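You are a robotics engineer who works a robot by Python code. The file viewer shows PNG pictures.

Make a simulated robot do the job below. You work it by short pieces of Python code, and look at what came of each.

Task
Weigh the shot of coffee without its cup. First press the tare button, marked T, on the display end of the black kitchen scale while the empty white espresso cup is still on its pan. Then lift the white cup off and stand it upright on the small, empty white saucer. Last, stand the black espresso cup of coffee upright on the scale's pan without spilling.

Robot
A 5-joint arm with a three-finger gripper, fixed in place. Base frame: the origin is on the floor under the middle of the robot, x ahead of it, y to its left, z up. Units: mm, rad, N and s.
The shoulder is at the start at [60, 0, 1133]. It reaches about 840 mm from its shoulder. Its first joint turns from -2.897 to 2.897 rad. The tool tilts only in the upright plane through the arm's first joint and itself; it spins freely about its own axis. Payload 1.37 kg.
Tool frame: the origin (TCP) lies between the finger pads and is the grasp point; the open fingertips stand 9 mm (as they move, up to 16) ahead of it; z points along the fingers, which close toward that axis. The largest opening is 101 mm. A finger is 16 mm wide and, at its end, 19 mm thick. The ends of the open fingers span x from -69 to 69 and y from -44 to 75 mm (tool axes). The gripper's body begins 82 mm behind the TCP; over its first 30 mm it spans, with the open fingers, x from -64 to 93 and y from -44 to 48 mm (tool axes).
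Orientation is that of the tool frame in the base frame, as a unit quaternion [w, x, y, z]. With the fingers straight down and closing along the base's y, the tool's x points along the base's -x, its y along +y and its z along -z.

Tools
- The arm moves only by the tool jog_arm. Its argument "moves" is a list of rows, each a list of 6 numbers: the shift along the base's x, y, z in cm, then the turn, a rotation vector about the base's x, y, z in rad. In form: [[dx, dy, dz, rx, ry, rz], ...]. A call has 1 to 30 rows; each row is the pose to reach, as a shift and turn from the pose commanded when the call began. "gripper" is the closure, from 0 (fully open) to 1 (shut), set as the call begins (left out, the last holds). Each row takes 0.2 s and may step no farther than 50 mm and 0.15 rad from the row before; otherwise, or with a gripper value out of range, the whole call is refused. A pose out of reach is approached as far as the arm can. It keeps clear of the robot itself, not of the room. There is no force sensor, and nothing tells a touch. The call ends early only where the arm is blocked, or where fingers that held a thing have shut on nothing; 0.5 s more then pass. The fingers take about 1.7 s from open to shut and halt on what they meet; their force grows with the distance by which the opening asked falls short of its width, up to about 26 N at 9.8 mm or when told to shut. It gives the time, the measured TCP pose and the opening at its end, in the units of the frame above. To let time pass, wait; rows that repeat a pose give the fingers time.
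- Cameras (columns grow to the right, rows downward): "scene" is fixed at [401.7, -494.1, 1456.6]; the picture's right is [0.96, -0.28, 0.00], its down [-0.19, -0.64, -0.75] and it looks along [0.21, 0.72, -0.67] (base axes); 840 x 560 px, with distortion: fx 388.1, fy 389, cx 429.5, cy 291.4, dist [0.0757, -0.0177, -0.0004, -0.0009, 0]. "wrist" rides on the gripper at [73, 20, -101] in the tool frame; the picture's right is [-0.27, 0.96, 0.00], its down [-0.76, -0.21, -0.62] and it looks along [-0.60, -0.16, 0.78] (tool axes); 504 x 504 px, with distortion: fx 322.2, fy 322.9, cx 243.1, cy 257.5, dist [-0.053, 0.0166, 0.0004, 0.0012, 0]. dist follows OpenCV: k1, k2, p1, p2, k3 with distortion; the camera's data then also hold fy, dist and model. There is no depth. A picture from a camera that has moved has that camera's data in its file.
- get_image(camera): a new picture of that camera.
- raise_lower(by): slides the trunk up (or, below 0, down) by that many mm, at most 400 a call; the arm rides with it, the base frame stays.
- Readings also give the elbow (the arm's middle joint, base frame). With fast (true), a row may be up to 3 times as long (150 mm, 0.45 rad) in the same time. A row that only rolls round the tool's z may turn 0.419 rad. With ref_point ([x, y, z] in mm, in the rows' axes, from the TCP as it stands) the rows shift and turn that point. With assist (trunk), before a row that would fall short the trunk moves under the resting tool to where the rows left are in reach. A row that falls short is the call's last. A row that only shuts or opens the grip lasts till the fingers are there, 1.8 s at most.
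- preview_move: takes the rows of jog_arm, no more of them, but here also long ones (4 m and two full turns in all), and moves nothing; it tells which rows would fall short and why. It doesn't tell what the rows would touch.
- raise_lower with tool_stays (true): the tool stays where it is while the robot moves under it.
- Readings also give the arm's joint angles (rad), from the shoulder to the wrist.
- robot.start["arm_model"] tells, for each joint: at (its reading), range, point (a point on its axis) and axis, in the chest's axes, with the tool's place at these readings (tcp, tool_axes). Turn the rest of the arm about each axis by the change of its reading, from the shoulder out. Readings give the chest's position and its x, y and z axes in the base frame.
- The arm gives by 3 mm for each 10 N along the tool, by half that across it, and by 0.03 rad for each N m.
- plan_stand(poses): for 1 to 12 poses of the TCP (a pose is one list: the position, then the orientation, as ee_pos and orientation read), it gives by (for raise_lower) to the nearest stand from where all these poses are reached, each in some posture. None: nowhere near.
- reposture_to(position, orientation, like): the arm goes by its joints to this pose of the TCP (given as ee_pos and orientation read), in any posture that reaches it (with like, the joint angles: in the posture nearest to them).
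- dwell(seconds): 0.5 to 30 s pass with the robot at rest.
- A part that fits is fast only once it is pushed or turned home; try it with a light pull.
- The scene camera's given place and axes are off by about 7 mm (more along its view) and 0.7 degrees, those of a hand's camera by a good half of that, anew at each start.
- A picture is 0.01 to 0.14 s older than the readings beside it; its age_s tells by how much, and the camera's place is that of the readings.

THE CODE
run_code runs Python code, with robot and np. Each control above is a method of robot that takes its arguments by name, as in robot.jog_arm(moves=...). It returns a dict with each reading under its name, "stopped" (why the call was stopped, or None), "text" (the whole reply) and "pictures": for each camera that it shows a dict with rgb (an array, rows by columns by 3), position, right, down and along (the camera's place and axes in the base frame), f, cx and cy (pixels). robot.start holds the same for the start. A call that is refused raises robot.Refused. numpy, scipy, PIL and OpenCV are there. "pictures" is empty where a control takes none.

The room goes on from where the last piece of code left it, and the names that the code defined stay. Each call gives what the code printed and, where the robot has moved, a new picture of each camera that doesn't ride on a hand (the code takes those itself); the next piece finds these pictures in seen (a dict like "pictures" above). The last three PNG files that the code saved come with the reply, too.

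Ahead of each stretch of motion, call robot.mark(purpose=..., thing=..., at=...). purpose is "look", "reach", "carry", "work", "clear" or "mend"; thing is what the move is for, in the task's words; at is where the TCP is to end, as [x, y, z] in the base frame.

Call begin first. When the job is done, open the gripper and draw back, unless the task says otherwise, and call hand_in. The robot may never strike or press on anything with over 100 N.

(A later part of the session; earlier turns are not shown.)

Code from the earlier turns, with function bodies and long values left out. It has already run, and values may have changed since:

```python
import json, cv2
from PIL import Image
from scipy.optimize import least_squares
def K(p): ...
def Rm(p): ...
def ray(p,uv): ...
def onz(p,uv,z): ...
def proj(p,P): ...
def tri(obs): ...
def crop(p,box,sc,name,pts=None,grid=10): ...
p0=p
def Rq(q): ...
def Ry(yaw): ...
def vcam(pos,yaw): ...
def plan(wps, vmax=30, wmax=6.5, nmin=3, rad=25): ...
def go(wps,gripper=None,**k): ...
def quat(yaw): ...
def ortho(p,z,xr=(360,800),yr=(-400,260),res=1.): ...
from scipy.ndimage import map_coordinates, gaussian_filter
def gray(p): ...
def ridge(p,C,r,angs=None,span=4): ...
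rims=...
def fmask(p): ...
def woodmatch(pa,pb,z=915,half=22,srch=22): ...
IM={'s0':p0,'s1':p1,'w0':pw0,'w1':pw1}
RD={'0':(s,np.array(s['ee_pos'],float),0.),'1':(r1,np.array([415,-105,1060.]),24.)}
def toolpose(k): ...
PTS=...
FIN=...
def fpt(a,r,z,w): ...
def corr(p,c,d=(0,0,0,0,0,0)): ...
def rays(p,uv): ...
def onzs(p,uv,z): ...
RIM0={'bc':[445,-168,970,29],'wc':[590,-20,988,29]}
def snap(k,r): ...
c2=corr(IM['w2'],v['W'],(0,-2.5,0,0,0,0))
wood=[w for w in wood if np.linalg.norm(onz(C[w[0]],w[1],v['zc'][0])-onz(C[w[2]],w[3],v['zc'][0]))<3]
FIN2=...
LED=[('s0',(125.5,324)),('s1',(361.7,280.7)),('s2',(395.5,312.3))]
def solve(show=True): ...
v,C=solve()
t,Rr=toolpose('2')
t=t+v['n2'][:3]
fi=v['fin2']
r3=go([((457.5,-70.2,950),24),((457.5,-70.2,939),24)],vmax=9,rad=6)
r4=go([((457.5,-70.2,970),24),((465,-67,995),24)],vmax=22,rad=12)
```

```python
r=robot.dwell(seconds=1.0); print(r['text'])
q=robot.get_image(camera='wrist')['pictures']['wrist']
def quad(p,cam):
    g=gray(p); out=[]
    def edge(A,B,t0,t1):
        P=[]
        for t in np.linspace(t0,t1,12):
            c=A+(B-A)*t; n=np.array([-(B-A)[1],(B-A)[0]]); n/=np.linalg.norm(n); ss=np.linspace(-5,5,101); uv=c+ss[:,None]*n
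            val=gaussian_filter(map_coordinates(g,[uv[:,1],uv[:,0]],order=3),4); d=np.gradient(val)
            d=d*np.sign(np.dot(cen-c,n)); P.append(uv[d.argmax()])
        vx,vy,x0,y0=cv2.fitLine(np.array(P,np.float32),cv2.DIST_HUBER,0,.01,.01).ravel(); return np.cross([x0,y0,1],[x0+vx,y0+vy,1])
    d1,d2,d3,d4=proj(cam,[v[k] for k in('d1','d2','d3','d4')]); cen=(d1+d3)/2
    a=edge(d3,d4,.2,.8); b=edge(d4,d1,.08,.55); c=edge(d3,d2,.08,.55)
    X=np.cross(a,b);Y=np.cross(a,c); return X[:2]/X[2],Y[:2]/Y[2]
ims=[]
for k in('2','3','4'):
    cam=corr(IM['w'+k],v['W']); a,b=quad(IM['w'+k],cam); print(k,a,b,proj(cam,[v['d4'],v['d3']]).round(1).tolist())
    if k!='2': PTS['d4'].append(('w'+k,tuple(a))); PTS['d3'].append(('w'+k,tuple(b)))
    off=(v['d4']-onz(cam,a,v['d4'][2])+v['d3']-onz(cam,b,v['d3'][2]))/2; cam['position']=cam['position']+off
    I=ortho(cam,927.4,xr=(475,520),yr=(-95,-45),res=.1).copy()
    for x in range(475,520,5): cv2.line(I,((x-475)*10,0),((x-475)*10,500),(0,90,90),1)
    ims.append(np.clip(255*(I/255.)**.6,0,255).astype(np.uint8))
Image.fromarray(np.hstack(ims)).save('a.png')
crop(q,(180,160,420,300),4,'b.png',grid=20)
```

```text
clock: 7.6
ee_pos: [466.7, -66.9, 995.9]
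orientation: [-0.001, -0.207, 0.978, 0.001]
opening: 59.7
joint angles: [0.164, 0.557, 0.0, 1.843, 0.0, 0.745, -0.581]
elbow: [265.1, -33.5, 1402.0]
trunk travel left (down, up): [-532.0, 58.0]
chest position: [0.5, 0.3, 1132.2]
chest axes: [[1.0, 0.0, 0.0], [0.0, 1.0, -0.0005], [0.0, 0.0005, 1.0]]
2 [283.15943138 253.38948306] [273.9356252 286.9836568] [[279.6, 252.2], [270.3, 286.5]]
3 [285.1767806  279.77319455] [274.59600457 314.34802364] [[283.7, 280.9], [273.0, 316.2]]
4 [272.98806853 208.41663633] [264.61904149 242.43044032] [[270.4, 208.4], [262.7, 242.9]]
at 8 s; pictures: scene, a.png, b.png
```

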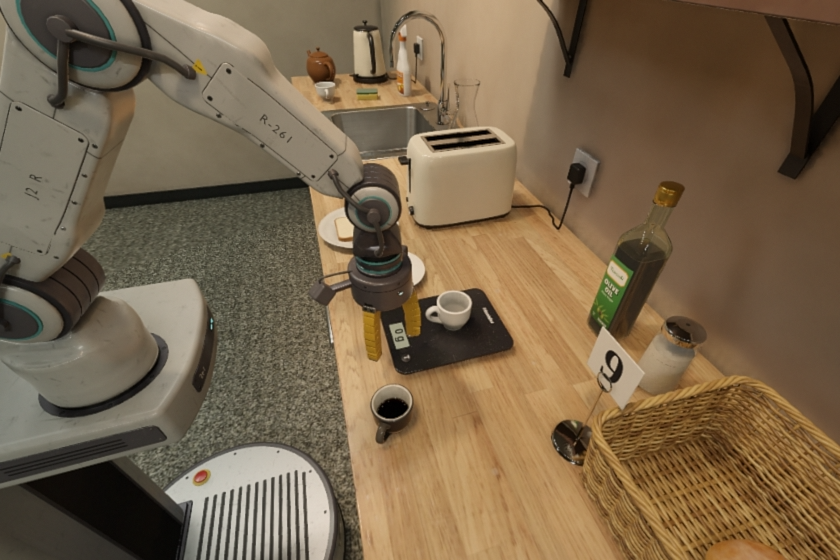

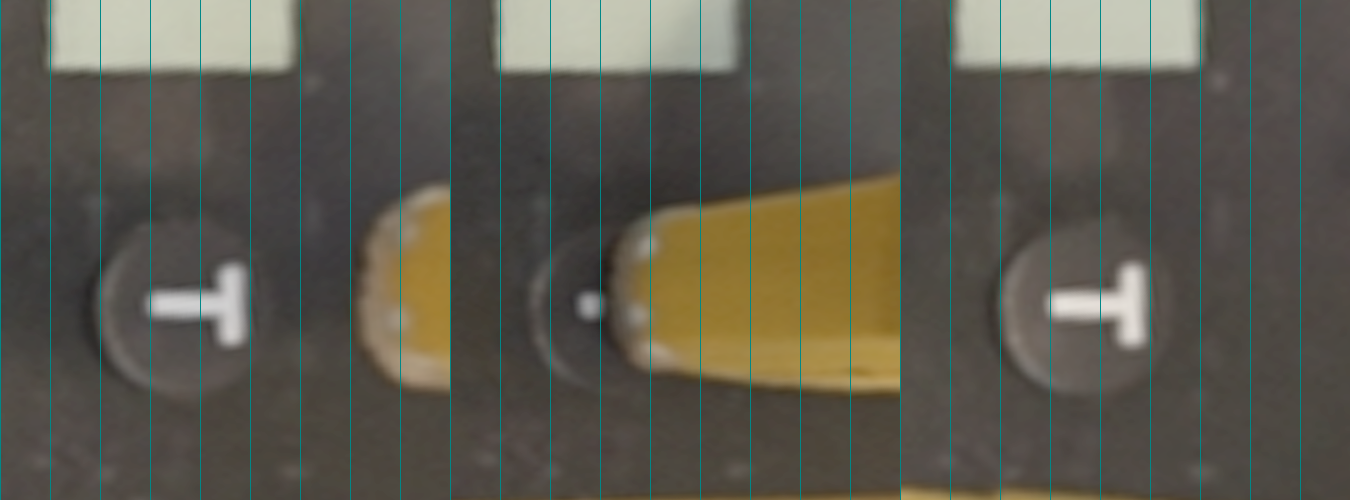

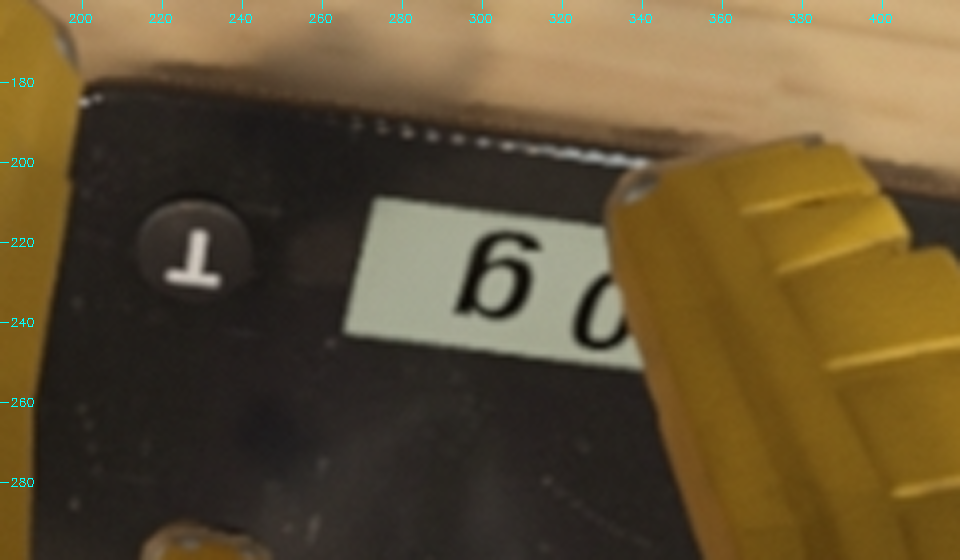

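```python
print('handle',tri([(C['s0'],(428.5,310)),(C['w2'],(315,404))]))
robot.mark(purpose='reach',thing='empty white espresso cup',at=[598,-20.5,964])
r5=go([((495,-56,1024),24),((590,-23,1028),24),((598,-20.5,1008),24)],gripper=0.08,vmax=34,rad=25)
snap('5',r5)
c5=corr(IM['w5'],v['W'])
circ=lambda c,r,n=30:np.array([[c[0]+r*np.cos(a),c[1]+r*np.sin(a),c[2]] for a in np.linspace(0,2*np.pi,n,endpoint=False)])
crop(IM['w5'],(0,0,504,504),2,'a.png',grid=50,pts=proj(c5,circ(v['wc'],v['wc'][3])))
crop(p0,(345,240,435,305),12,'b.png')
```

```text
handle (array([551.40794518, -20.36674663, 969.91271262]), [1.2, 1.2])
clock: 10.2
ee_pos: [597.1, -21.5, 1008.2]
orientation: [-0.001, -0.207, 0.978, 0.0]
opening: 90.7
joint angles: [0.038, 0.885, 0.0, 1.11, 0.0, 1.15, -0.456]
elbow: [343.6, -10.2, 1323.0]
joints allow a turn about the tool's z of: [3.316, -2.443]
trunk travel left (down, up): [-532.0, 58.0]
chest position: [0.9, 0.4, 1132.2]
chest axes: [[1.0, 0.0, -0.0004], [0.0, 1.0, -0.0006], [0.0004, 0.0006, 1.0]]
at 10 s; pictures: scene, a.png, b.png
```

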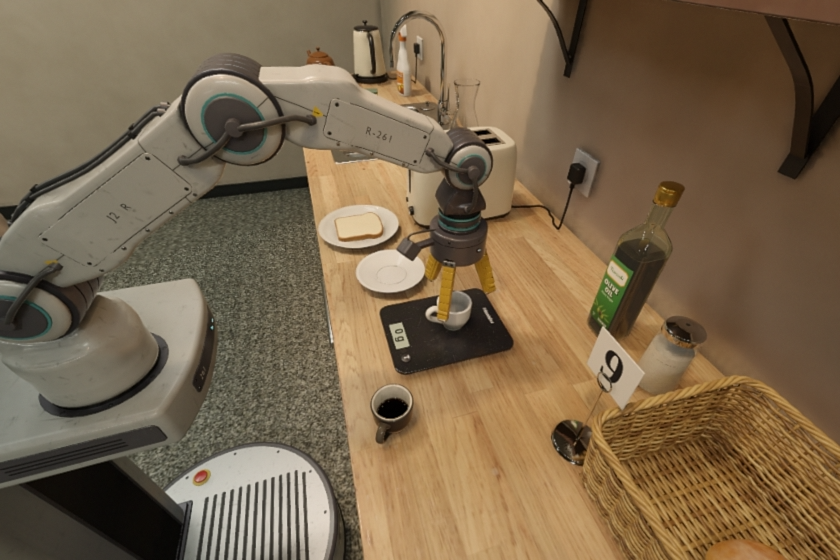

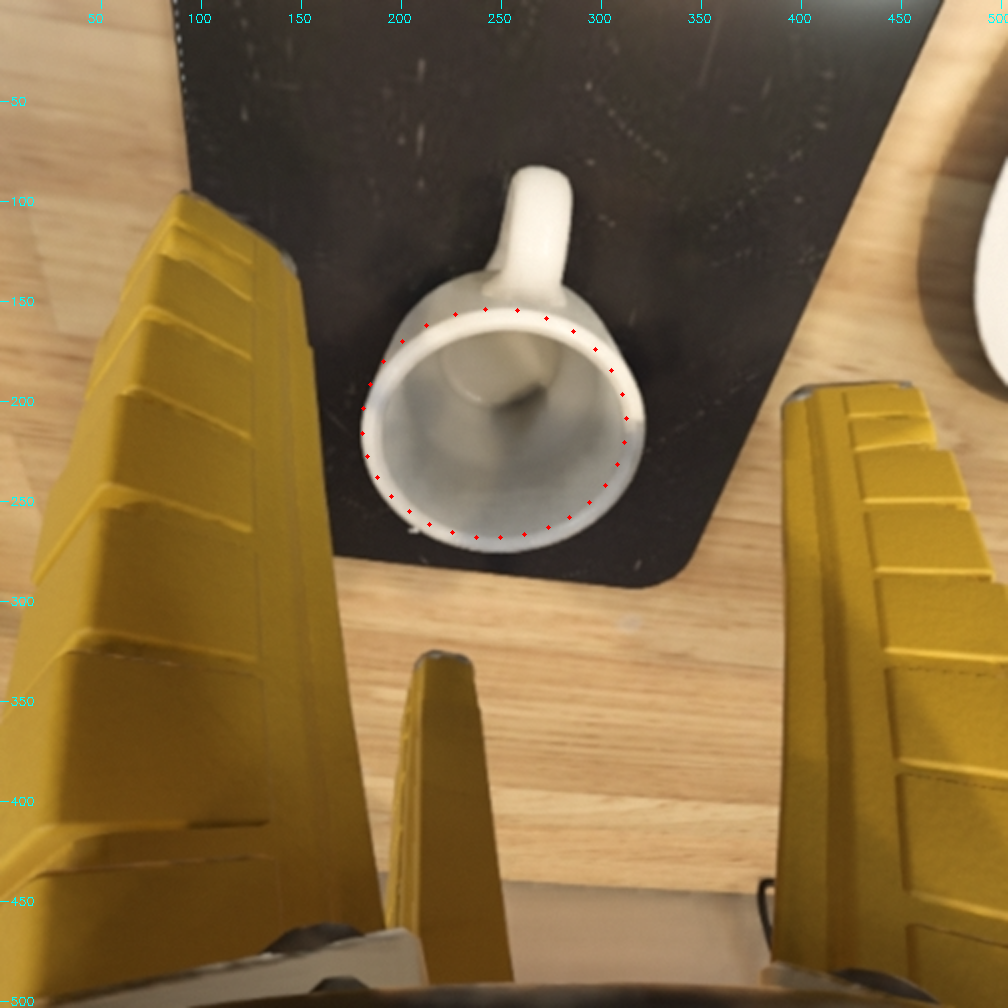

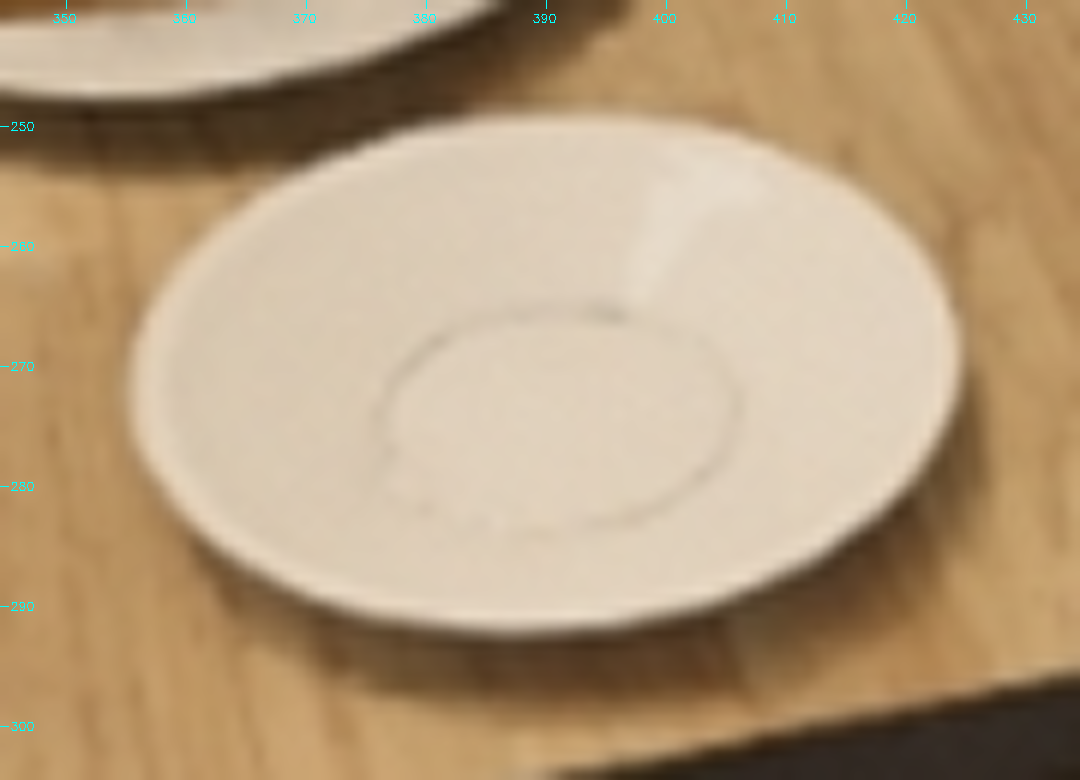

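```python
def edgepts(p,cam,Cn,r,angs,span=5,sign=-1,ch=2):
    g=p['rgb'][...,ch].astype(float); out=[]; H,W=g.shape
    for a in np.radians(angs):
        rr=np.linspace(r-span,r+span,81); uv=proj(cam,np.c_[Cn[0]+rr*np.cos(a),Cn[1]+rr*np.sin(a),np.full(81,Cn[2])])
        if uv.min()<1 or uv[:,0].max()>W-2 or uv[:,1].max()>H-2: continue
        val=gaussian_filter(map_coordinates(g,[uv[:,1],uv[:,0]],order=3),2); d=sign*np.gradient(val); i=d.argmax()
        if 2<i<78 and np.ptp(val)>60: out.append(uv[i])
    return np.array(out)
def fitc(P):
    A=np.c_[2*P[:,:2],np.ones(len(P))]; x=np.linalg.lstsq(A,(P[:,:2]**2).sum(1),rcond=None)[0]; return np.array([x[0],x[1],np.sqrt(x[2]+x[0]**2+x[1]**2)])
rims['wc'].append(('w5',np.array([(252,159),(185.5,214),(317.5,214),(249,272),(204.5,175),(300,176.5),(205,256),(296,256)])))
es=edgepts(p0,C['s0'],onz(C['s0'],(390.2,269.5),925),73,np.arange(0,360,12),span=9)
cs=fitc(onzs(C['s0'],es,925)); print(cs)
rims['sa']=[('s0',es)]
for k in('w4','w5'):
    e=edgepts(IM[k],corr(IM[k],v['W']),[cs[0],cs[1],925],cs[2],np.arange(180,360,4),span=6); print(k,e.round().tolist())
    if len(e): rims['sa'].append((k,e))
RIM0['sa']=[cs[0],cs[1],925,cs[2]]
rims['bc'].append(('w4',ridge(corr(IM['w4'],v['W']),v['bc'][:3],27.5,angs=np.arange(30,150,10),span=4)))
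PTS['btn'].append(('w4',(228.7,223.8)))
v,C=solve()
well=np.array([(376.2,275),(381,268),(392,265.5),(396,265.8),(406.2,273),(403,279),(394,283.3),(387,284),(380,282)])
for z in(910,914,918): print(z,fitc(onzs(C['s0'],well,z)))
print('foot',fitc(onzs(C['w2'],[(264,376),(270,369.6),(280,365.3),(290,364.3),(300,366),(309,370)],v['d1'][2]+1)))
print('corners',[onz(C['s0'],uv,v['d1'][2]).round() for uv in[(378,308),(480,285),(515,346),(398,374)]])
```

```text
[520.9586827  170.10030087  74.95568147]
w4 [[495.0, 255.0], [488.0, 260.0], [482.0, 266.0], [476.0, 271.0], [471.0, 277.0], [467.0, 282.0], [466.0, 287.0]]
w5 [[494.0, 103.0], [491.0, 114.0], [489.0, 123.0], [488.0, 133.0], [487.0, 141.0], [487.0, 150.0], [488.0, 158.0], [489.0, 165.0], [491.0, 172.0]]
S [ 6.69 -3.    3.06 -0.01 -0.37  0.16] +- [1.5 1.5 2.1 0.1 0.1 0.1]
W [-3.75 -3.83  7.1   0.09 -0.    0.04] +- [0.4 0.8 1.1 0.1 0.1 0.1]
zc [905.14] +- [1.4]
fin [77.81  0.02 62.36  9.29  7.88] +- [0.6 1.4 0.7 0.9 0.4]
fin2 [51.93 11.45 33.23 14.32  7.68] +- [0.7 1.6 0.7 1.2 0.4]
led [  -1.21  -45.35 -109.84] +- [0.6 0.7 1.4]
n0 [-0.4  -0.07  0.54 -0.04 -0.01  0.02] +- [0.7 0.7 0.7 0.1 0.1 0.1]
n1 [ 0.11  0.1   0.14  0.08 -0.11 -0.02] +- [0.5 0.5 0.5 0.1 0.1 0.1]
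n2 [-0.42 -0.78 -0.2  -0.05  0.08 -0.02] +- [0.5 0.5 0.5 0.1 0.1 0.1]
n3 [ 0.09  0.19 -0.13  0.04 -0.01 -0.01] +- [0.9 0.5 1.1 0.1 0.1 0.1]
n4 [ 0.45 -0.23 -0.95  0.02  0.03  0.02] +- [0.6 0.5 0.5 0.1 0.1 0.1]
n5 [-0.68 -0.27 -0.68 -0.03  0.01  0.  ] +- [0.8 0.7 0.7 0.1 0.1 0.1]
d1 [482.37  11.34 923.46] +- [0.9 0.9 1.4]
d2 [507.51  11.76 923.45] +- [1.  0.9 1.5]
d3 [507.12 -49.86 923.45] +- [0.9 0.6 1.4]
d4 [482.36 -49.98 923.46] +- [0.8 0.6 1.4]
btn [494.8  -74.26 926.63] +- [0.9 0.6 1.5]
h1 [ 379.63 -148.83  825.15] +- [0.8 0.7 2.4]
h2 [379.45 -76.23 825.02] +- [0.9 0.9 2.8]
bc [ 449.68 -174.94  961.92   27.74] +- [0.6 0.6 1.3 0.1]
wc [598.66 -18.95 979.47  28.86] +- [0.9 0.8 1.3 0.1]
sa [520.96 173.87 923.19  75.51] +- [1.3 3.2 2.9 0.5]
{'prior': 1.11, 'n': 0.94, 'pts': 0.42, 'flat': 0.03, 'rim': 0.41, 'wood': 0.27, 'fin': 0.67}
[-0.2 -0.  -0.1 -0.3  0.1  0.6 -0.   0.   0.1  0.3  0.1 -0.9 -0.7  0.7  0.1  0.7  1.6  0.3  1.2 -0.4 -0.2  0.9 -0.2  0.2  0.4  2.5 -0.5  0.  -0.8 -0.2 -1.
 -0.1 -0.2  0.3  0.1  0.  -0.6 -0.4  0.2 -0.3 -0.9 -0.2 -0.8 -0.8 -0.4  0.5  0.  -0.1 -0.  -0.8  0.   1.7]
910 [521.14613035 171.55303393  32.65340089]
914 [520.32812388 166.69976539  32.41453094]
918 [519.51011741 161.84649686  32.175661  ]
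foot [598.03632977 -19.73067469  18.33657152]
corners [array([472.,  61., 923.]), array([691.,  69., 923.]), array([ 688., -103.,  923.]), array([ 474., -103.,  923.])]
at 10 s; pictures: none, as the robot has not moved
```

```python
robot.mark(purpose='reach',thing='empty white espresso cup',at=[598.3,-19.5,963])
r=go([((598.3,-19.5,963),24)],vmax=18)
r6=robot.jog_arm(moves=[[0,0,0,0,0,0]],gripper=0.52); print(r6['text'])
snap('6',r6)
crop(IM['w6'],(0,0,504,504),2,'a.png',grid=50)
crop(IM['s6'],(370,250,520,380),7,'b.png')
```

```text
clock: 11.3
ee_pos: [597.8, -18.7, 964.5]
orientation: [-0.003, -0.207, 0.978, 0.001]
opening: 90.7
joint angles: [0.037, 0.944, 0.0, 1.155, 0.0, 1.045, -0.454]
elbow: [353.1, -11.1, 1298.5]
joints allow a turn about the tool's z of: [3.316, -2.443]
trunk travel left (down, up): [-532.0, 58.0]
chest position: [-0.1, 0.5, 1132.8]
chest axes: [[1.0, 0.0, -0.0005], [0.0, 1.0, -0.0006], [0.0005, 0.0006, 1.0]]
clock: 12.5
ee_pos: [597.6, -18.6, 964.8]
orientation: [-0.002, -0.207, 0.978, 0.001]
opening: 55.6
joint angles: [0.037, 0.944, 0.0, 1.157, 0.0, 1.045, -0.454]
elbow: [353.1, -11.1, 1298.5]
joints allow a turn about the tool's z of: [3.316, -2.443]
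trunk travel left (down, up): [-532.0, 58.0]
chest position: [-0.2, 0.5, 1132.8]
chest axes: [[1.0, 0.0, -0.0004], [0.0, 1.0, -0.0007], [0.0004, 0.0007, 1.0]]
at 13 s; pictures: scene, a.png, b.png
```

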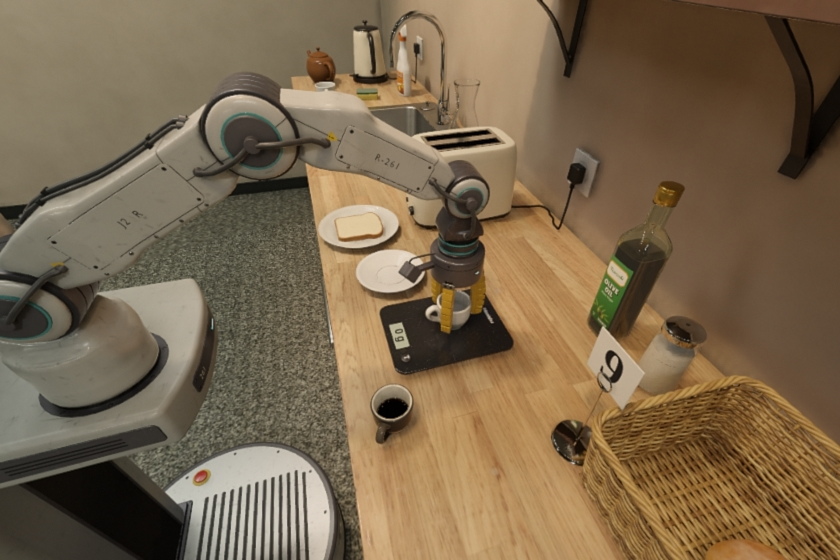

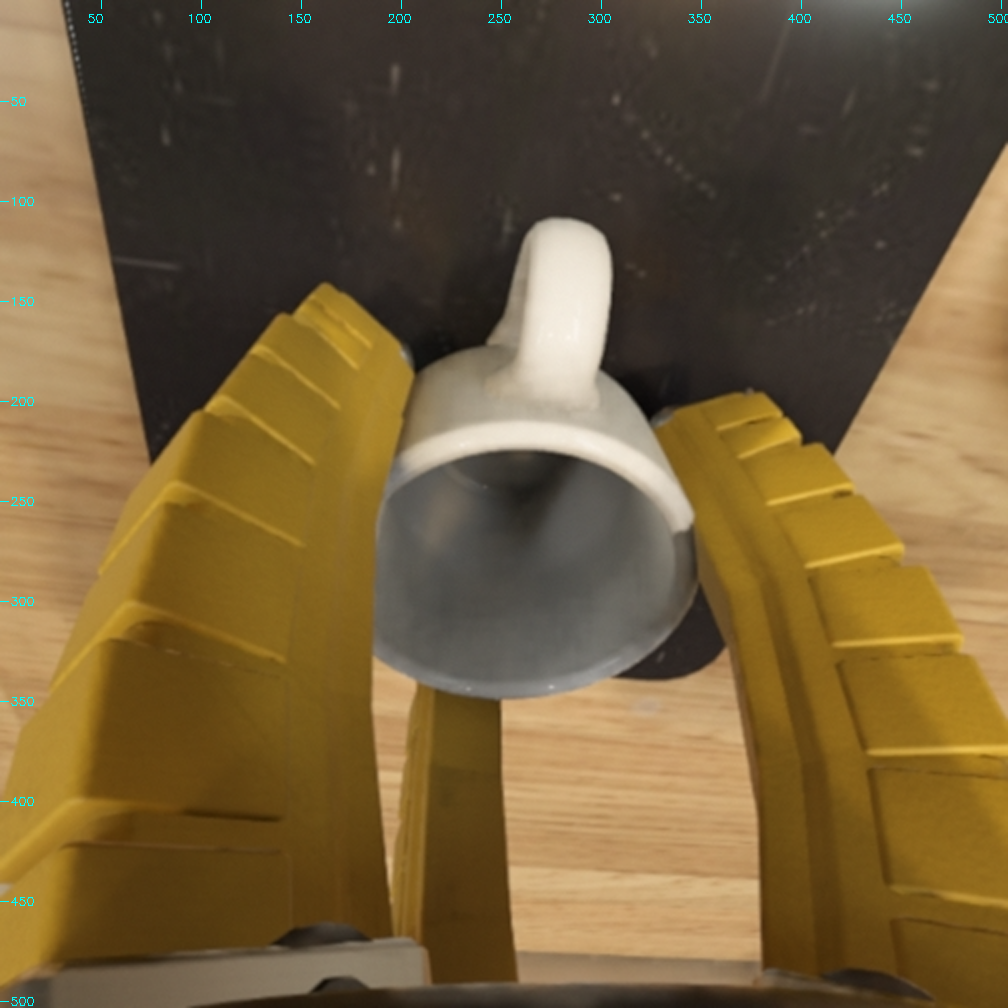

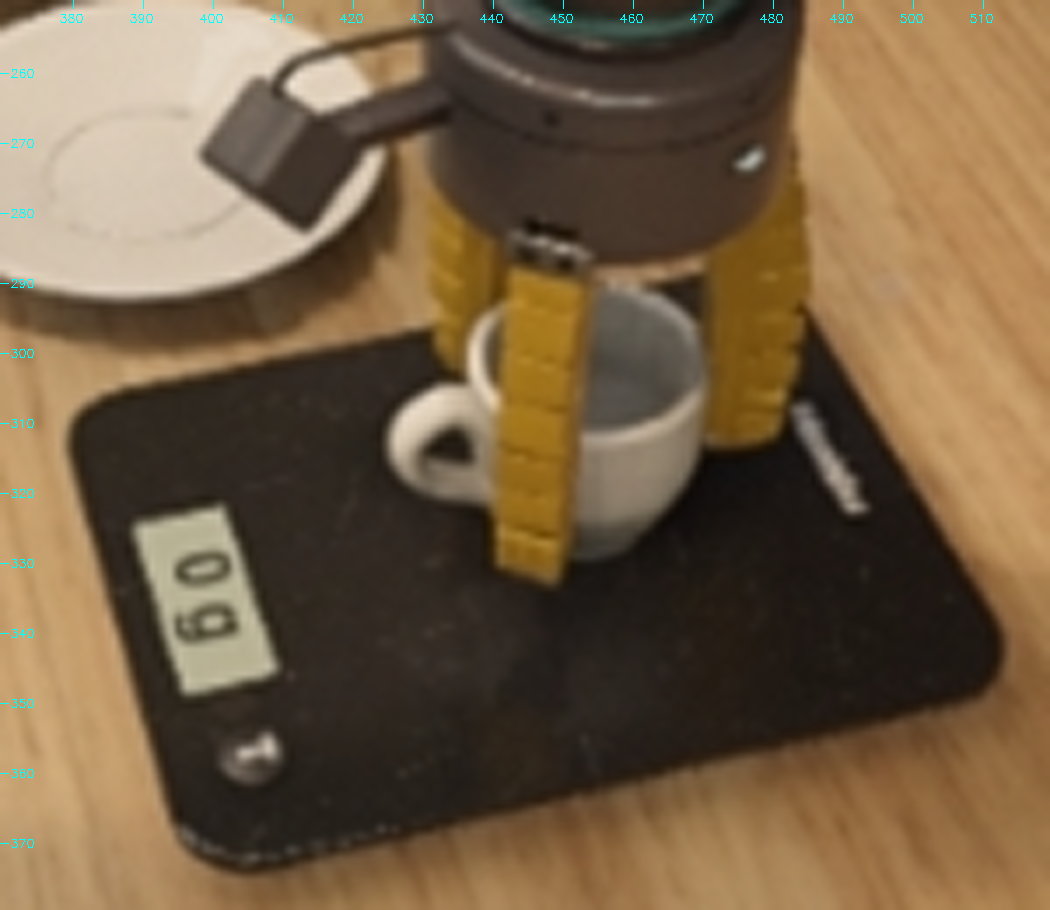

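```python
print('toaster',onz(C['s0'],(420,228),905),onz(C['s0'],(510,217),905))
robot.mark(purpose='carry',thing='empty white espresso cup to the small white saucer',at=[521,173,948])
r7=go([((598.3,-19.5,1005),24),((521,173,1005),24),((521,173,964),24)],vmax=30,rad=25)
snap('7',r7)
c7=corr(IM['w7'],v['W'])
crop(IM['w7'],(0,0,504,504),2,'a.png',grid=50,pts=proj(c7,np.vstack([circ(v['sa'],v['sa'][3],50),circ([521.3,173.5,908.5],32.7)])))
crop(IM['s7'],(320,210,470,360),7,'b.png')
```

```text
toaster [635.88866502 342.63564205 905.        ] [884.04150907 326.82794544 905.        ]
clock: 15.9
ee_pos: [520.8, 173.1, 964.4]
orientation: [-0.003, -0.207, 0.978, 0.0]
opening: 55.6
joint angles: [-0.358, 0.806, 0.0, 1.459, 0.0, 0.88, -0.059]
elbow: [312.8, 92.9, 1341.7]
joints allow a turn about the tool's z of: [2.967, -2.793]
trunk travel left (down, up): [-532.0, 58.0]
chest position: [0.1, 1.7, 1133.0]
chest axes: [[1.0, 0.0, -0.0003], [0.0, 1.0, -0.0012], [0.0003, 0.0012, 1.0]]
at 16 s; pictures: scene, a.png, b.png
```

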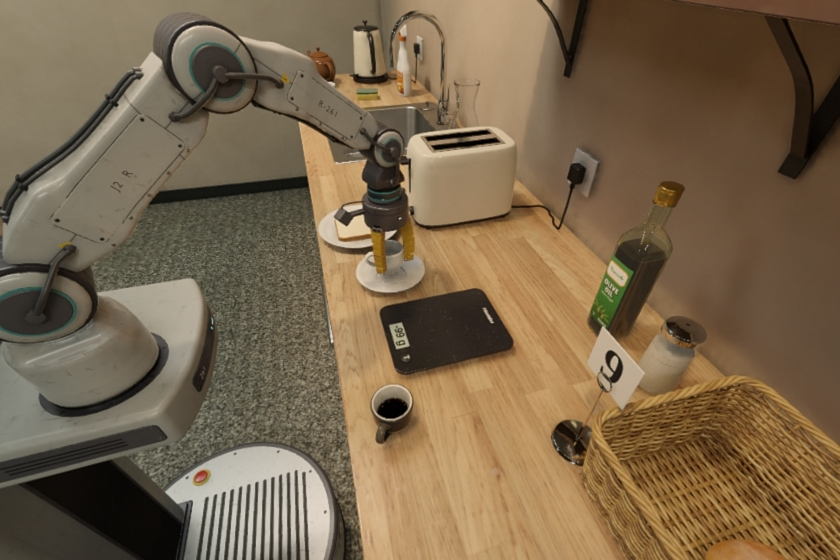

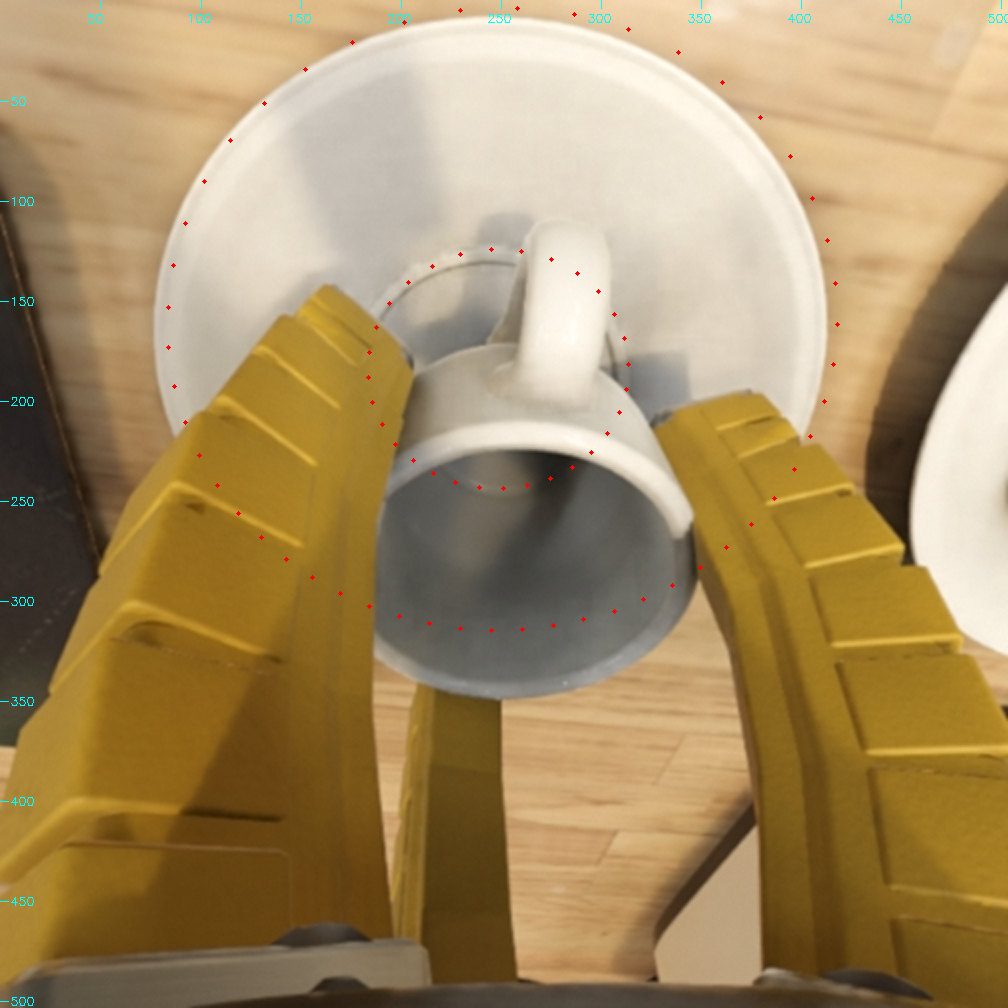

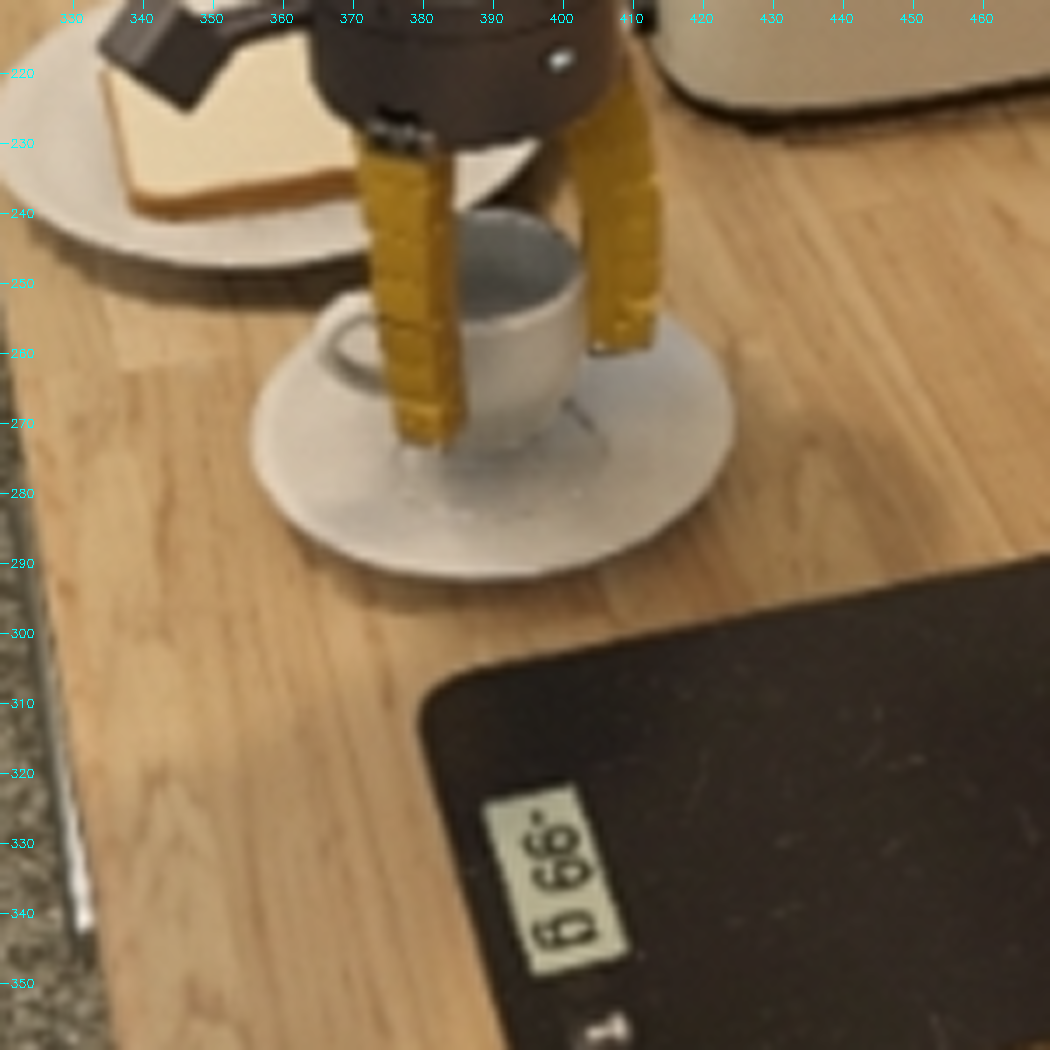

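```python
e=edgepts(IM['w7'],c7,v['sa'],v['sa'][3],np.arange(92,275,8),span=6); print(len(e))
rims['sa']=[rims['sa'][0],(rims['sa'][1][0],rims['sa'][1][1][:-2]),rims['sa'][2],('w7',e)]
LED+= [('s6',(476.7,272.2)),('s7',(399.7,218))]
v,C=solve()
pi=dict(IM['w7']); pi.update({k:C['w7'][k] for k in('position','right','down','along')}); pi['rgb']=255-pi['rgb']
wl=ridge(pi,[v['sa'][0],v['sa'][1],911],32,angs=[110,115,120,185,195,205,215,225,235,245],span=4)
for z in(908,910,912,914): print(z,fitc(onzs(C['s0'],well,z)).round(1),fitc(onzs(C['w7'],wl,z)).round(1))
crop(IM['w7'],(170,100,340,220),6,'a.png',pts=wl)
```

```text
18
S [ 6.   -2.65  3.09 -0.02 -0.46  0.08] +- [1.4 1.5 1.9 0.1 0.1 0.1]
W [-3.61 -3.79  7.1   0.08  0.06 -0.06] +- [0.4 0.8 1.1 0.1 0.1 0.1]
zc [905.03] +- [1.4]
fin [77.8   0.04 62.36  9.28  7.88] +- [0.6 1.4 0.7 0.9 0.4]
fin2 [51.92 11.44 33.23 14.32  7.69] +- [0.7 1.6 0.7 1.2 0.4]
led [  -1.14  -45.37 -109.68] +- [0.5 0.6 1.4]
n0 [-0.53  0.09  0.52 -0.05 -0.01  0.03] +- [0.7 0.7 0.7 0.1 0.1 0.1]
n1 [ 0.25  0.1   0.08  0.08 -0.1  -0.02] +- [0.4 0.5 0.5 0.1 0.1 0.1]
n2 [-0.22 -0.85 -0.27 -0.06  0.09 -0.02] +- [0.4 0.5 0.5 0.1 0.1 0.1]
n3 [ 0.17  0.09 -0.11  0.04 -0.   -0.01] +- [1.  0.5 1.1 0.1 0.1 0.1]
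n4 [ 0.54 -0.35 -0.86  0.02  0.02  0.02] +- [0.5 0.5 0.5 0.1 0.1 0.1]
n5 [-0.2  -0.72 -1.09 -0.02  0.03  0.01] +- [0.7 0.7 0.7 0.1 0.1 0.1]
n6 [ 0.54 -0.34 -0.78 -0.    0.   -0.  ] +- [0.7 0.7 0.7 0.1 0.1 0.1]
n7 [-0.59  0.02 -0.26 -0.   -0.02 -0.01] +- [0.7 0.7 0.6 0.1 0.1 0.1]
d1 [482.81  11.25 923.31] +- [0.8 0.8 1.4]
d2 [507.96  11.61 923.3 ] +- [0.8 0.8 1.4]
d3 [507.45 -49.99 923.3 ] +- [0.8 0.6 1.4]
d4 [482.67 -50.06 923.31] +- [0.7 0.6 1.4]
btn [495.06 -74.4  926.5 ] +- [0.8 0.6 1.5]
h1 [ 379.65 -148.74  825.08] +- [0.8 0.7 2.4]
h2 [379.62 -76.12 824.97] +- [0.8 0.8 2.8]
bc [ 449.68 -175.03  961.84   27.74] +- [0.6 0.6 1.3 0.1]
wc [598.99 -19.38 979.4   28.85] +- [0.7 0.7 1.3 0.1]
sa [521.41 171.51 924.8   75.21] +- [0.8 0.9 1.4 0.2]
{'prior': 1.1, 'n': 0.85, 'pts': 0.4, 'flat': 0.03, 'rim': 0.49, 'wood': 0.27, 'fin': 0.66}
[-0.3  0.1  0.  -0.3  0.1  0.6  0.  -0.1  0.2  0.2  0.1 -0.9 -0.7  0.6  0.1  0.7  1.5  0.4  1.1 -0.3 -0.2  0.7 -0.2  0.   0.6  2.5 -0.5  0.  -0.8 -0.2 -1.
 -0.1 -0.3  0.2  0.1  0.  -0.7 -0.4  0.1 -0.2 -1.  -0.3 -0.8 -0.9 -0.3  0.5  0.1  0.   0.  -0.8  0.   1.7 -0.1  0.5 -0.2 -1.2]
908 [522.3 173.7  32.8] [523.1 171.6  31.7]
910 [521.9 171.2  32.6] [522.1 171.5  31.3]
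912 [521.5 168.8  32.5] [521.1 171.3  30.8]
914 [521.1 166.4  32.4] [520.1 171.2  30.4]
at 16 s; pictures: a.png
```

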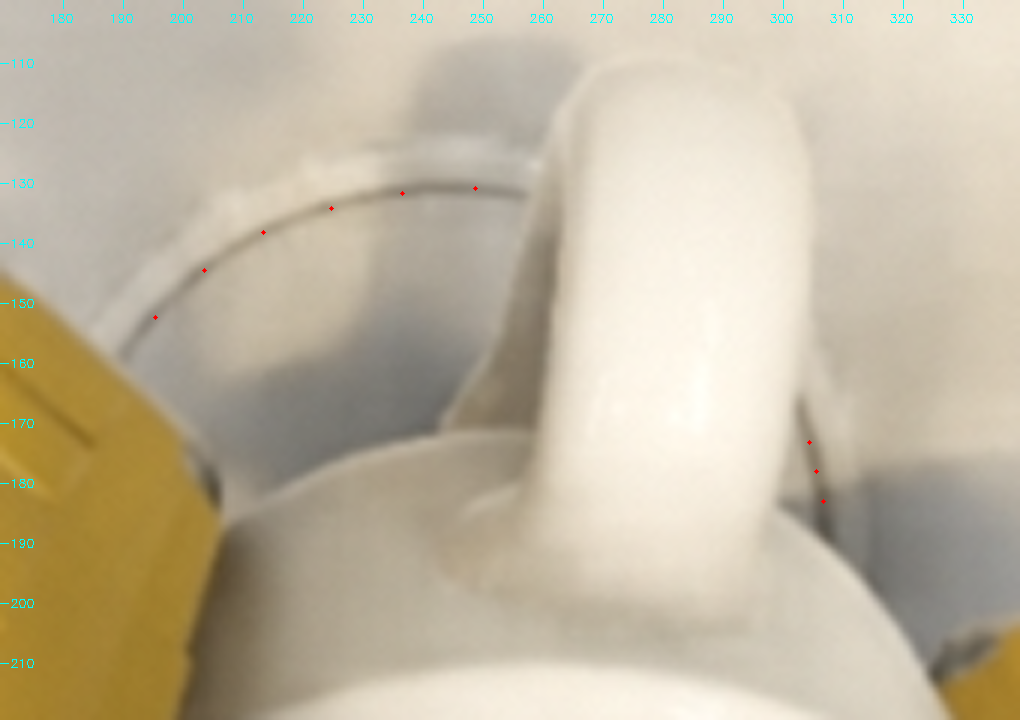

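```python
robot.mark(purpose='carry',thing='empty white espresso cup to the small white saucer',at=[521,171.5,948.8])
r8=go([((521,171.5,948.8),24)],vmax=7)
snap('8',r8)
crop(IM['w8'],(0,0,504,504),2,'a.png',grid=50)
crop(IM['s8'],(320,210,470,360),7,'b.png')
print('black handle',tri([(C['s0'],(380.5,436)),(C['w0'],(307.5,208.5))]))
for z in (945,950,955): print(onz(C['s0'],(380.5,433),z),onz(C['w0'],(310,211),z))
```

```text
clock: 17.0
ee_pos: [521.7, 172.6, 953.2]
orientation: [-0.002, -0.207, 0.978, -0.001]
opening: 55.6
joint angles: [-0.356, 0.827, 0.0, 1.468, 0.0, 0.85, -0.063]
elbow: [312.4, 94.1, 1336.5]
joints allow a turn about the tool's z of: [2.967, -2.793]
trunk travel left (down, up): [-532.0, 58.0]
chest position: [-0.3, 1.5, 1133.2]
chest axes: [[1.0, 0.0, 0.0001], [0.0, 1.0, -0.0011], [-0.0001, 0.0011, 1.0]]
black handle (array([ 424.64122999, -213.75646346,  945.85170595]), [0.7, 0.7])
[ 425.94339092 -208.31360743  945.        ] [ 428.72350755 -211.86379775  945.        ]
[ 425.7739628  -211.08558516  950.        ] [ 425.5916927 -212.2370815  950.       ]
[ 425.60453469 -213.85756288  955.        ] [ 422.45987786 -212.61036525  955.        ]
at 17 s; pictures: scene, a.png, b.png
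```

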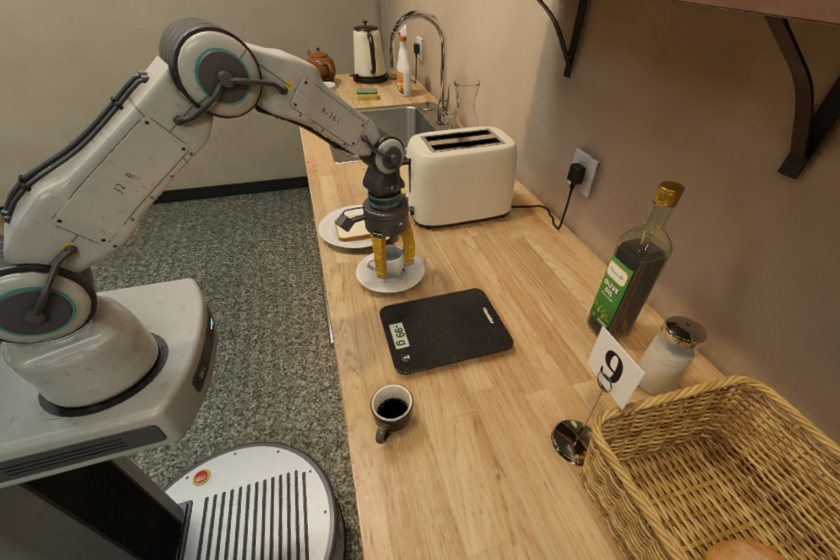

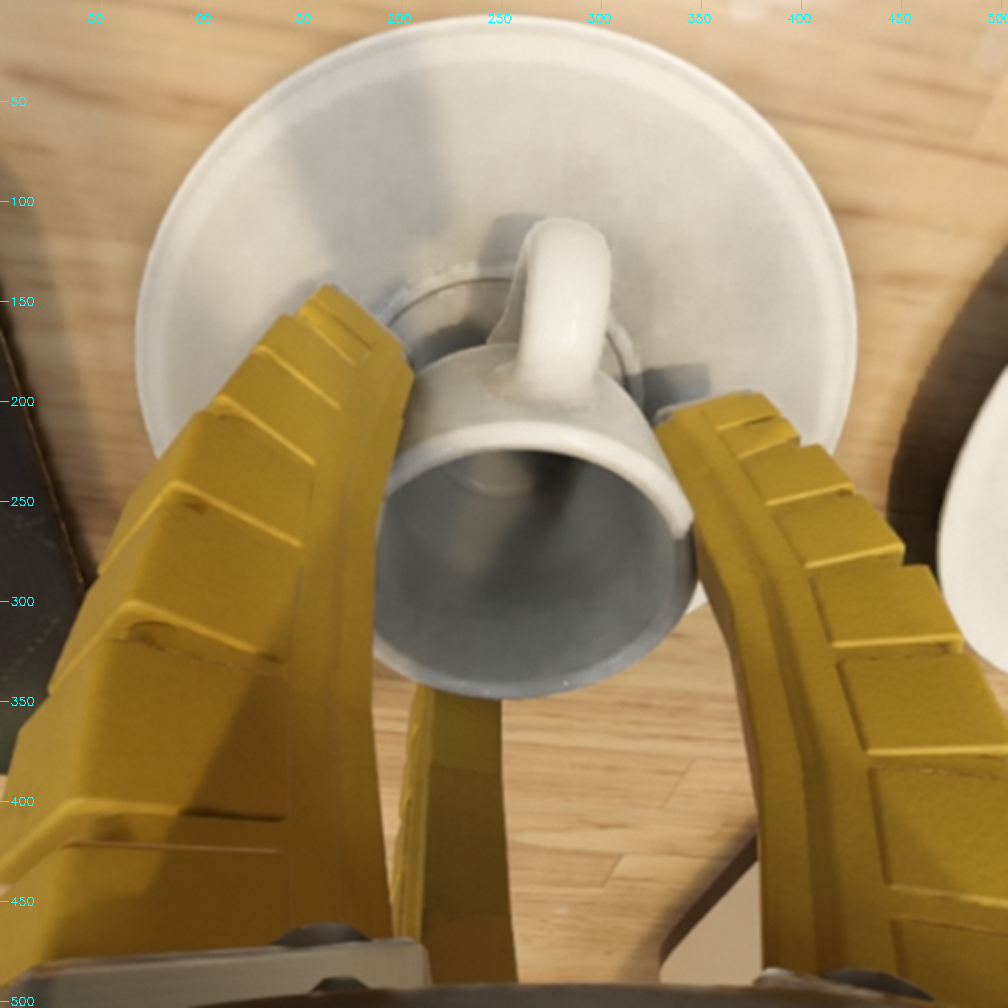

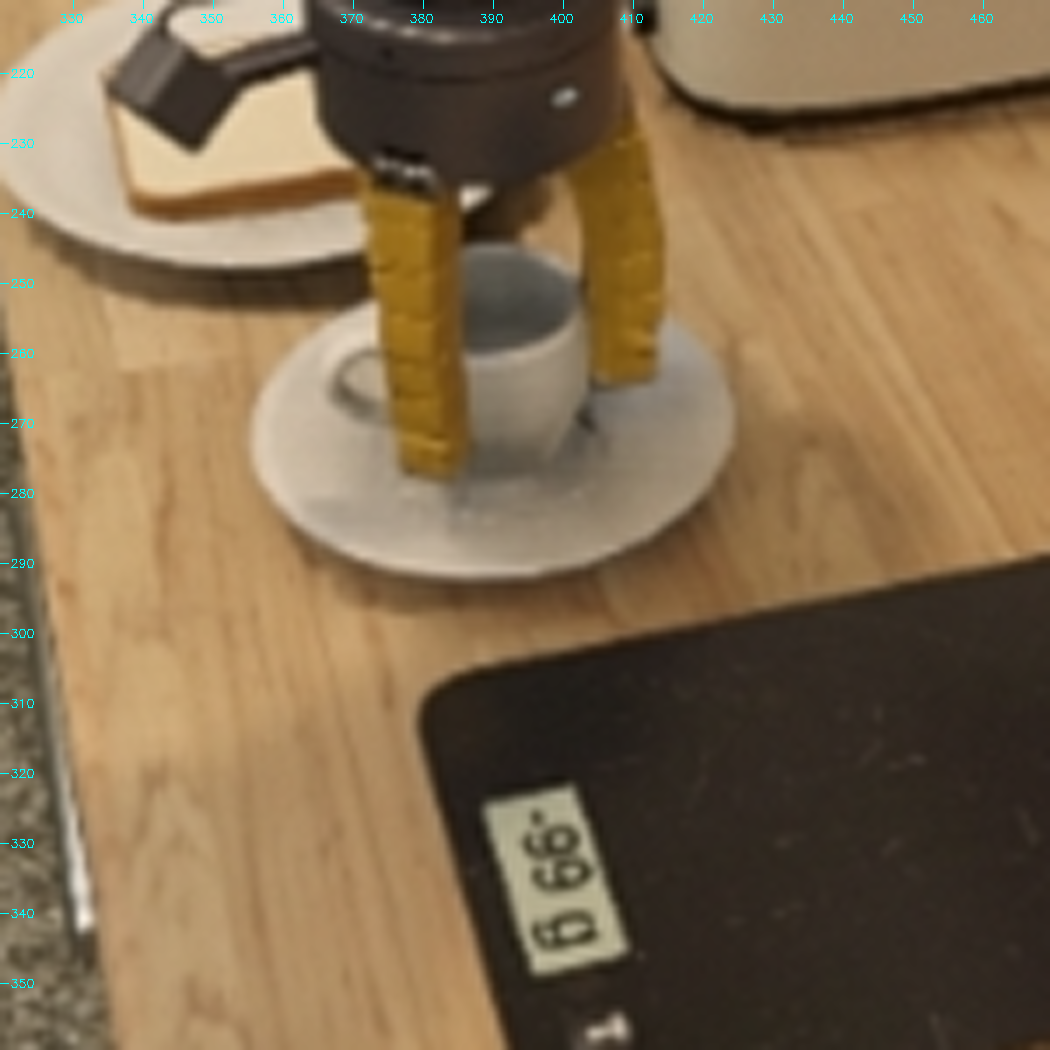

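```python
robot.mark(purpose='clear',thing='empty white espresso cup',at=[521,171.5,1020])
r=robot.jog_arm(moves=[[0,0,0,0,0,0]],gripper=0.08); print(r['text'])
assert r['opening']>85
robot.mark(purpose='reach',thing='black espresso cup of coffee',at=[449.5,-175,945.5])
r9=go([((521,171.5,1022),24),((452,-163,1018),-28),((449.5,-175,990),-28)],vmax=40,rad=28)
snap('9',r9)
c9=corr(IM['w9'],v['W'])
crop(IM['w9'],(0,0,504,504),2,'a.png',grid=50,pts=proj(c9,circ(v['bc'],v['bc'][3])))
e=ridge(c9,v['bc'][:3],v['bc'][3],span=4); print(fitc(onzs(c9,e,v['bc'][2])))
crop(IM['s9'],(300,210,520,450),5,'b.png',grid=20)
```

```text
clock: 18.2
ee_pos: [520.6, 173.5, 949.1]
orientation: [-0.002, -0.207, 0.978, 0.0]
opening: 90.9
joint angles: [-0.356, 0.833, 0.0, 1.471, 0.0, 0.841, -0.061]
elbow: [316.9, 97.4, 1334.2]
joints allow a turn about the tool's z of: [2.967, -2.793]
trunk travel left (down, up): [-532.0, 58.0]
chest position: [0.1, 1.7, 1133.0]
chest axes: [[1.0, 0.0, -0.0002], [0.0, 1.0, -0.0012], [0.0002, 0.0012, 1.0]]
clock: 22.6
ee_pos: [451.1, -174.5, 990.0]
orientation: [0.0, 0.24, 0.971, 0.001]
opening: 90.9
joint angles: [0.419, 0.604, 0.0, 1.775, 0.0, 0.764, 0.066]
elbow: [260.7, -89.5, 1389.9]
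joints allow a turn about the tool's z of: [2.793, -2.967]
trunk travel left (down, up): [-532.0, 58.0]
chest position: [0.4, 0.3, 1132.4]
chest axes: [[1.0, 0.0, -0.0001], [0.0, 1.0, -0.0002], [0.0001, 0.0002, 1.0]]
[ 450.73924481 -175.31428155   27.81363163]
at 23 s; pictures: scene, a.png, b.png
```

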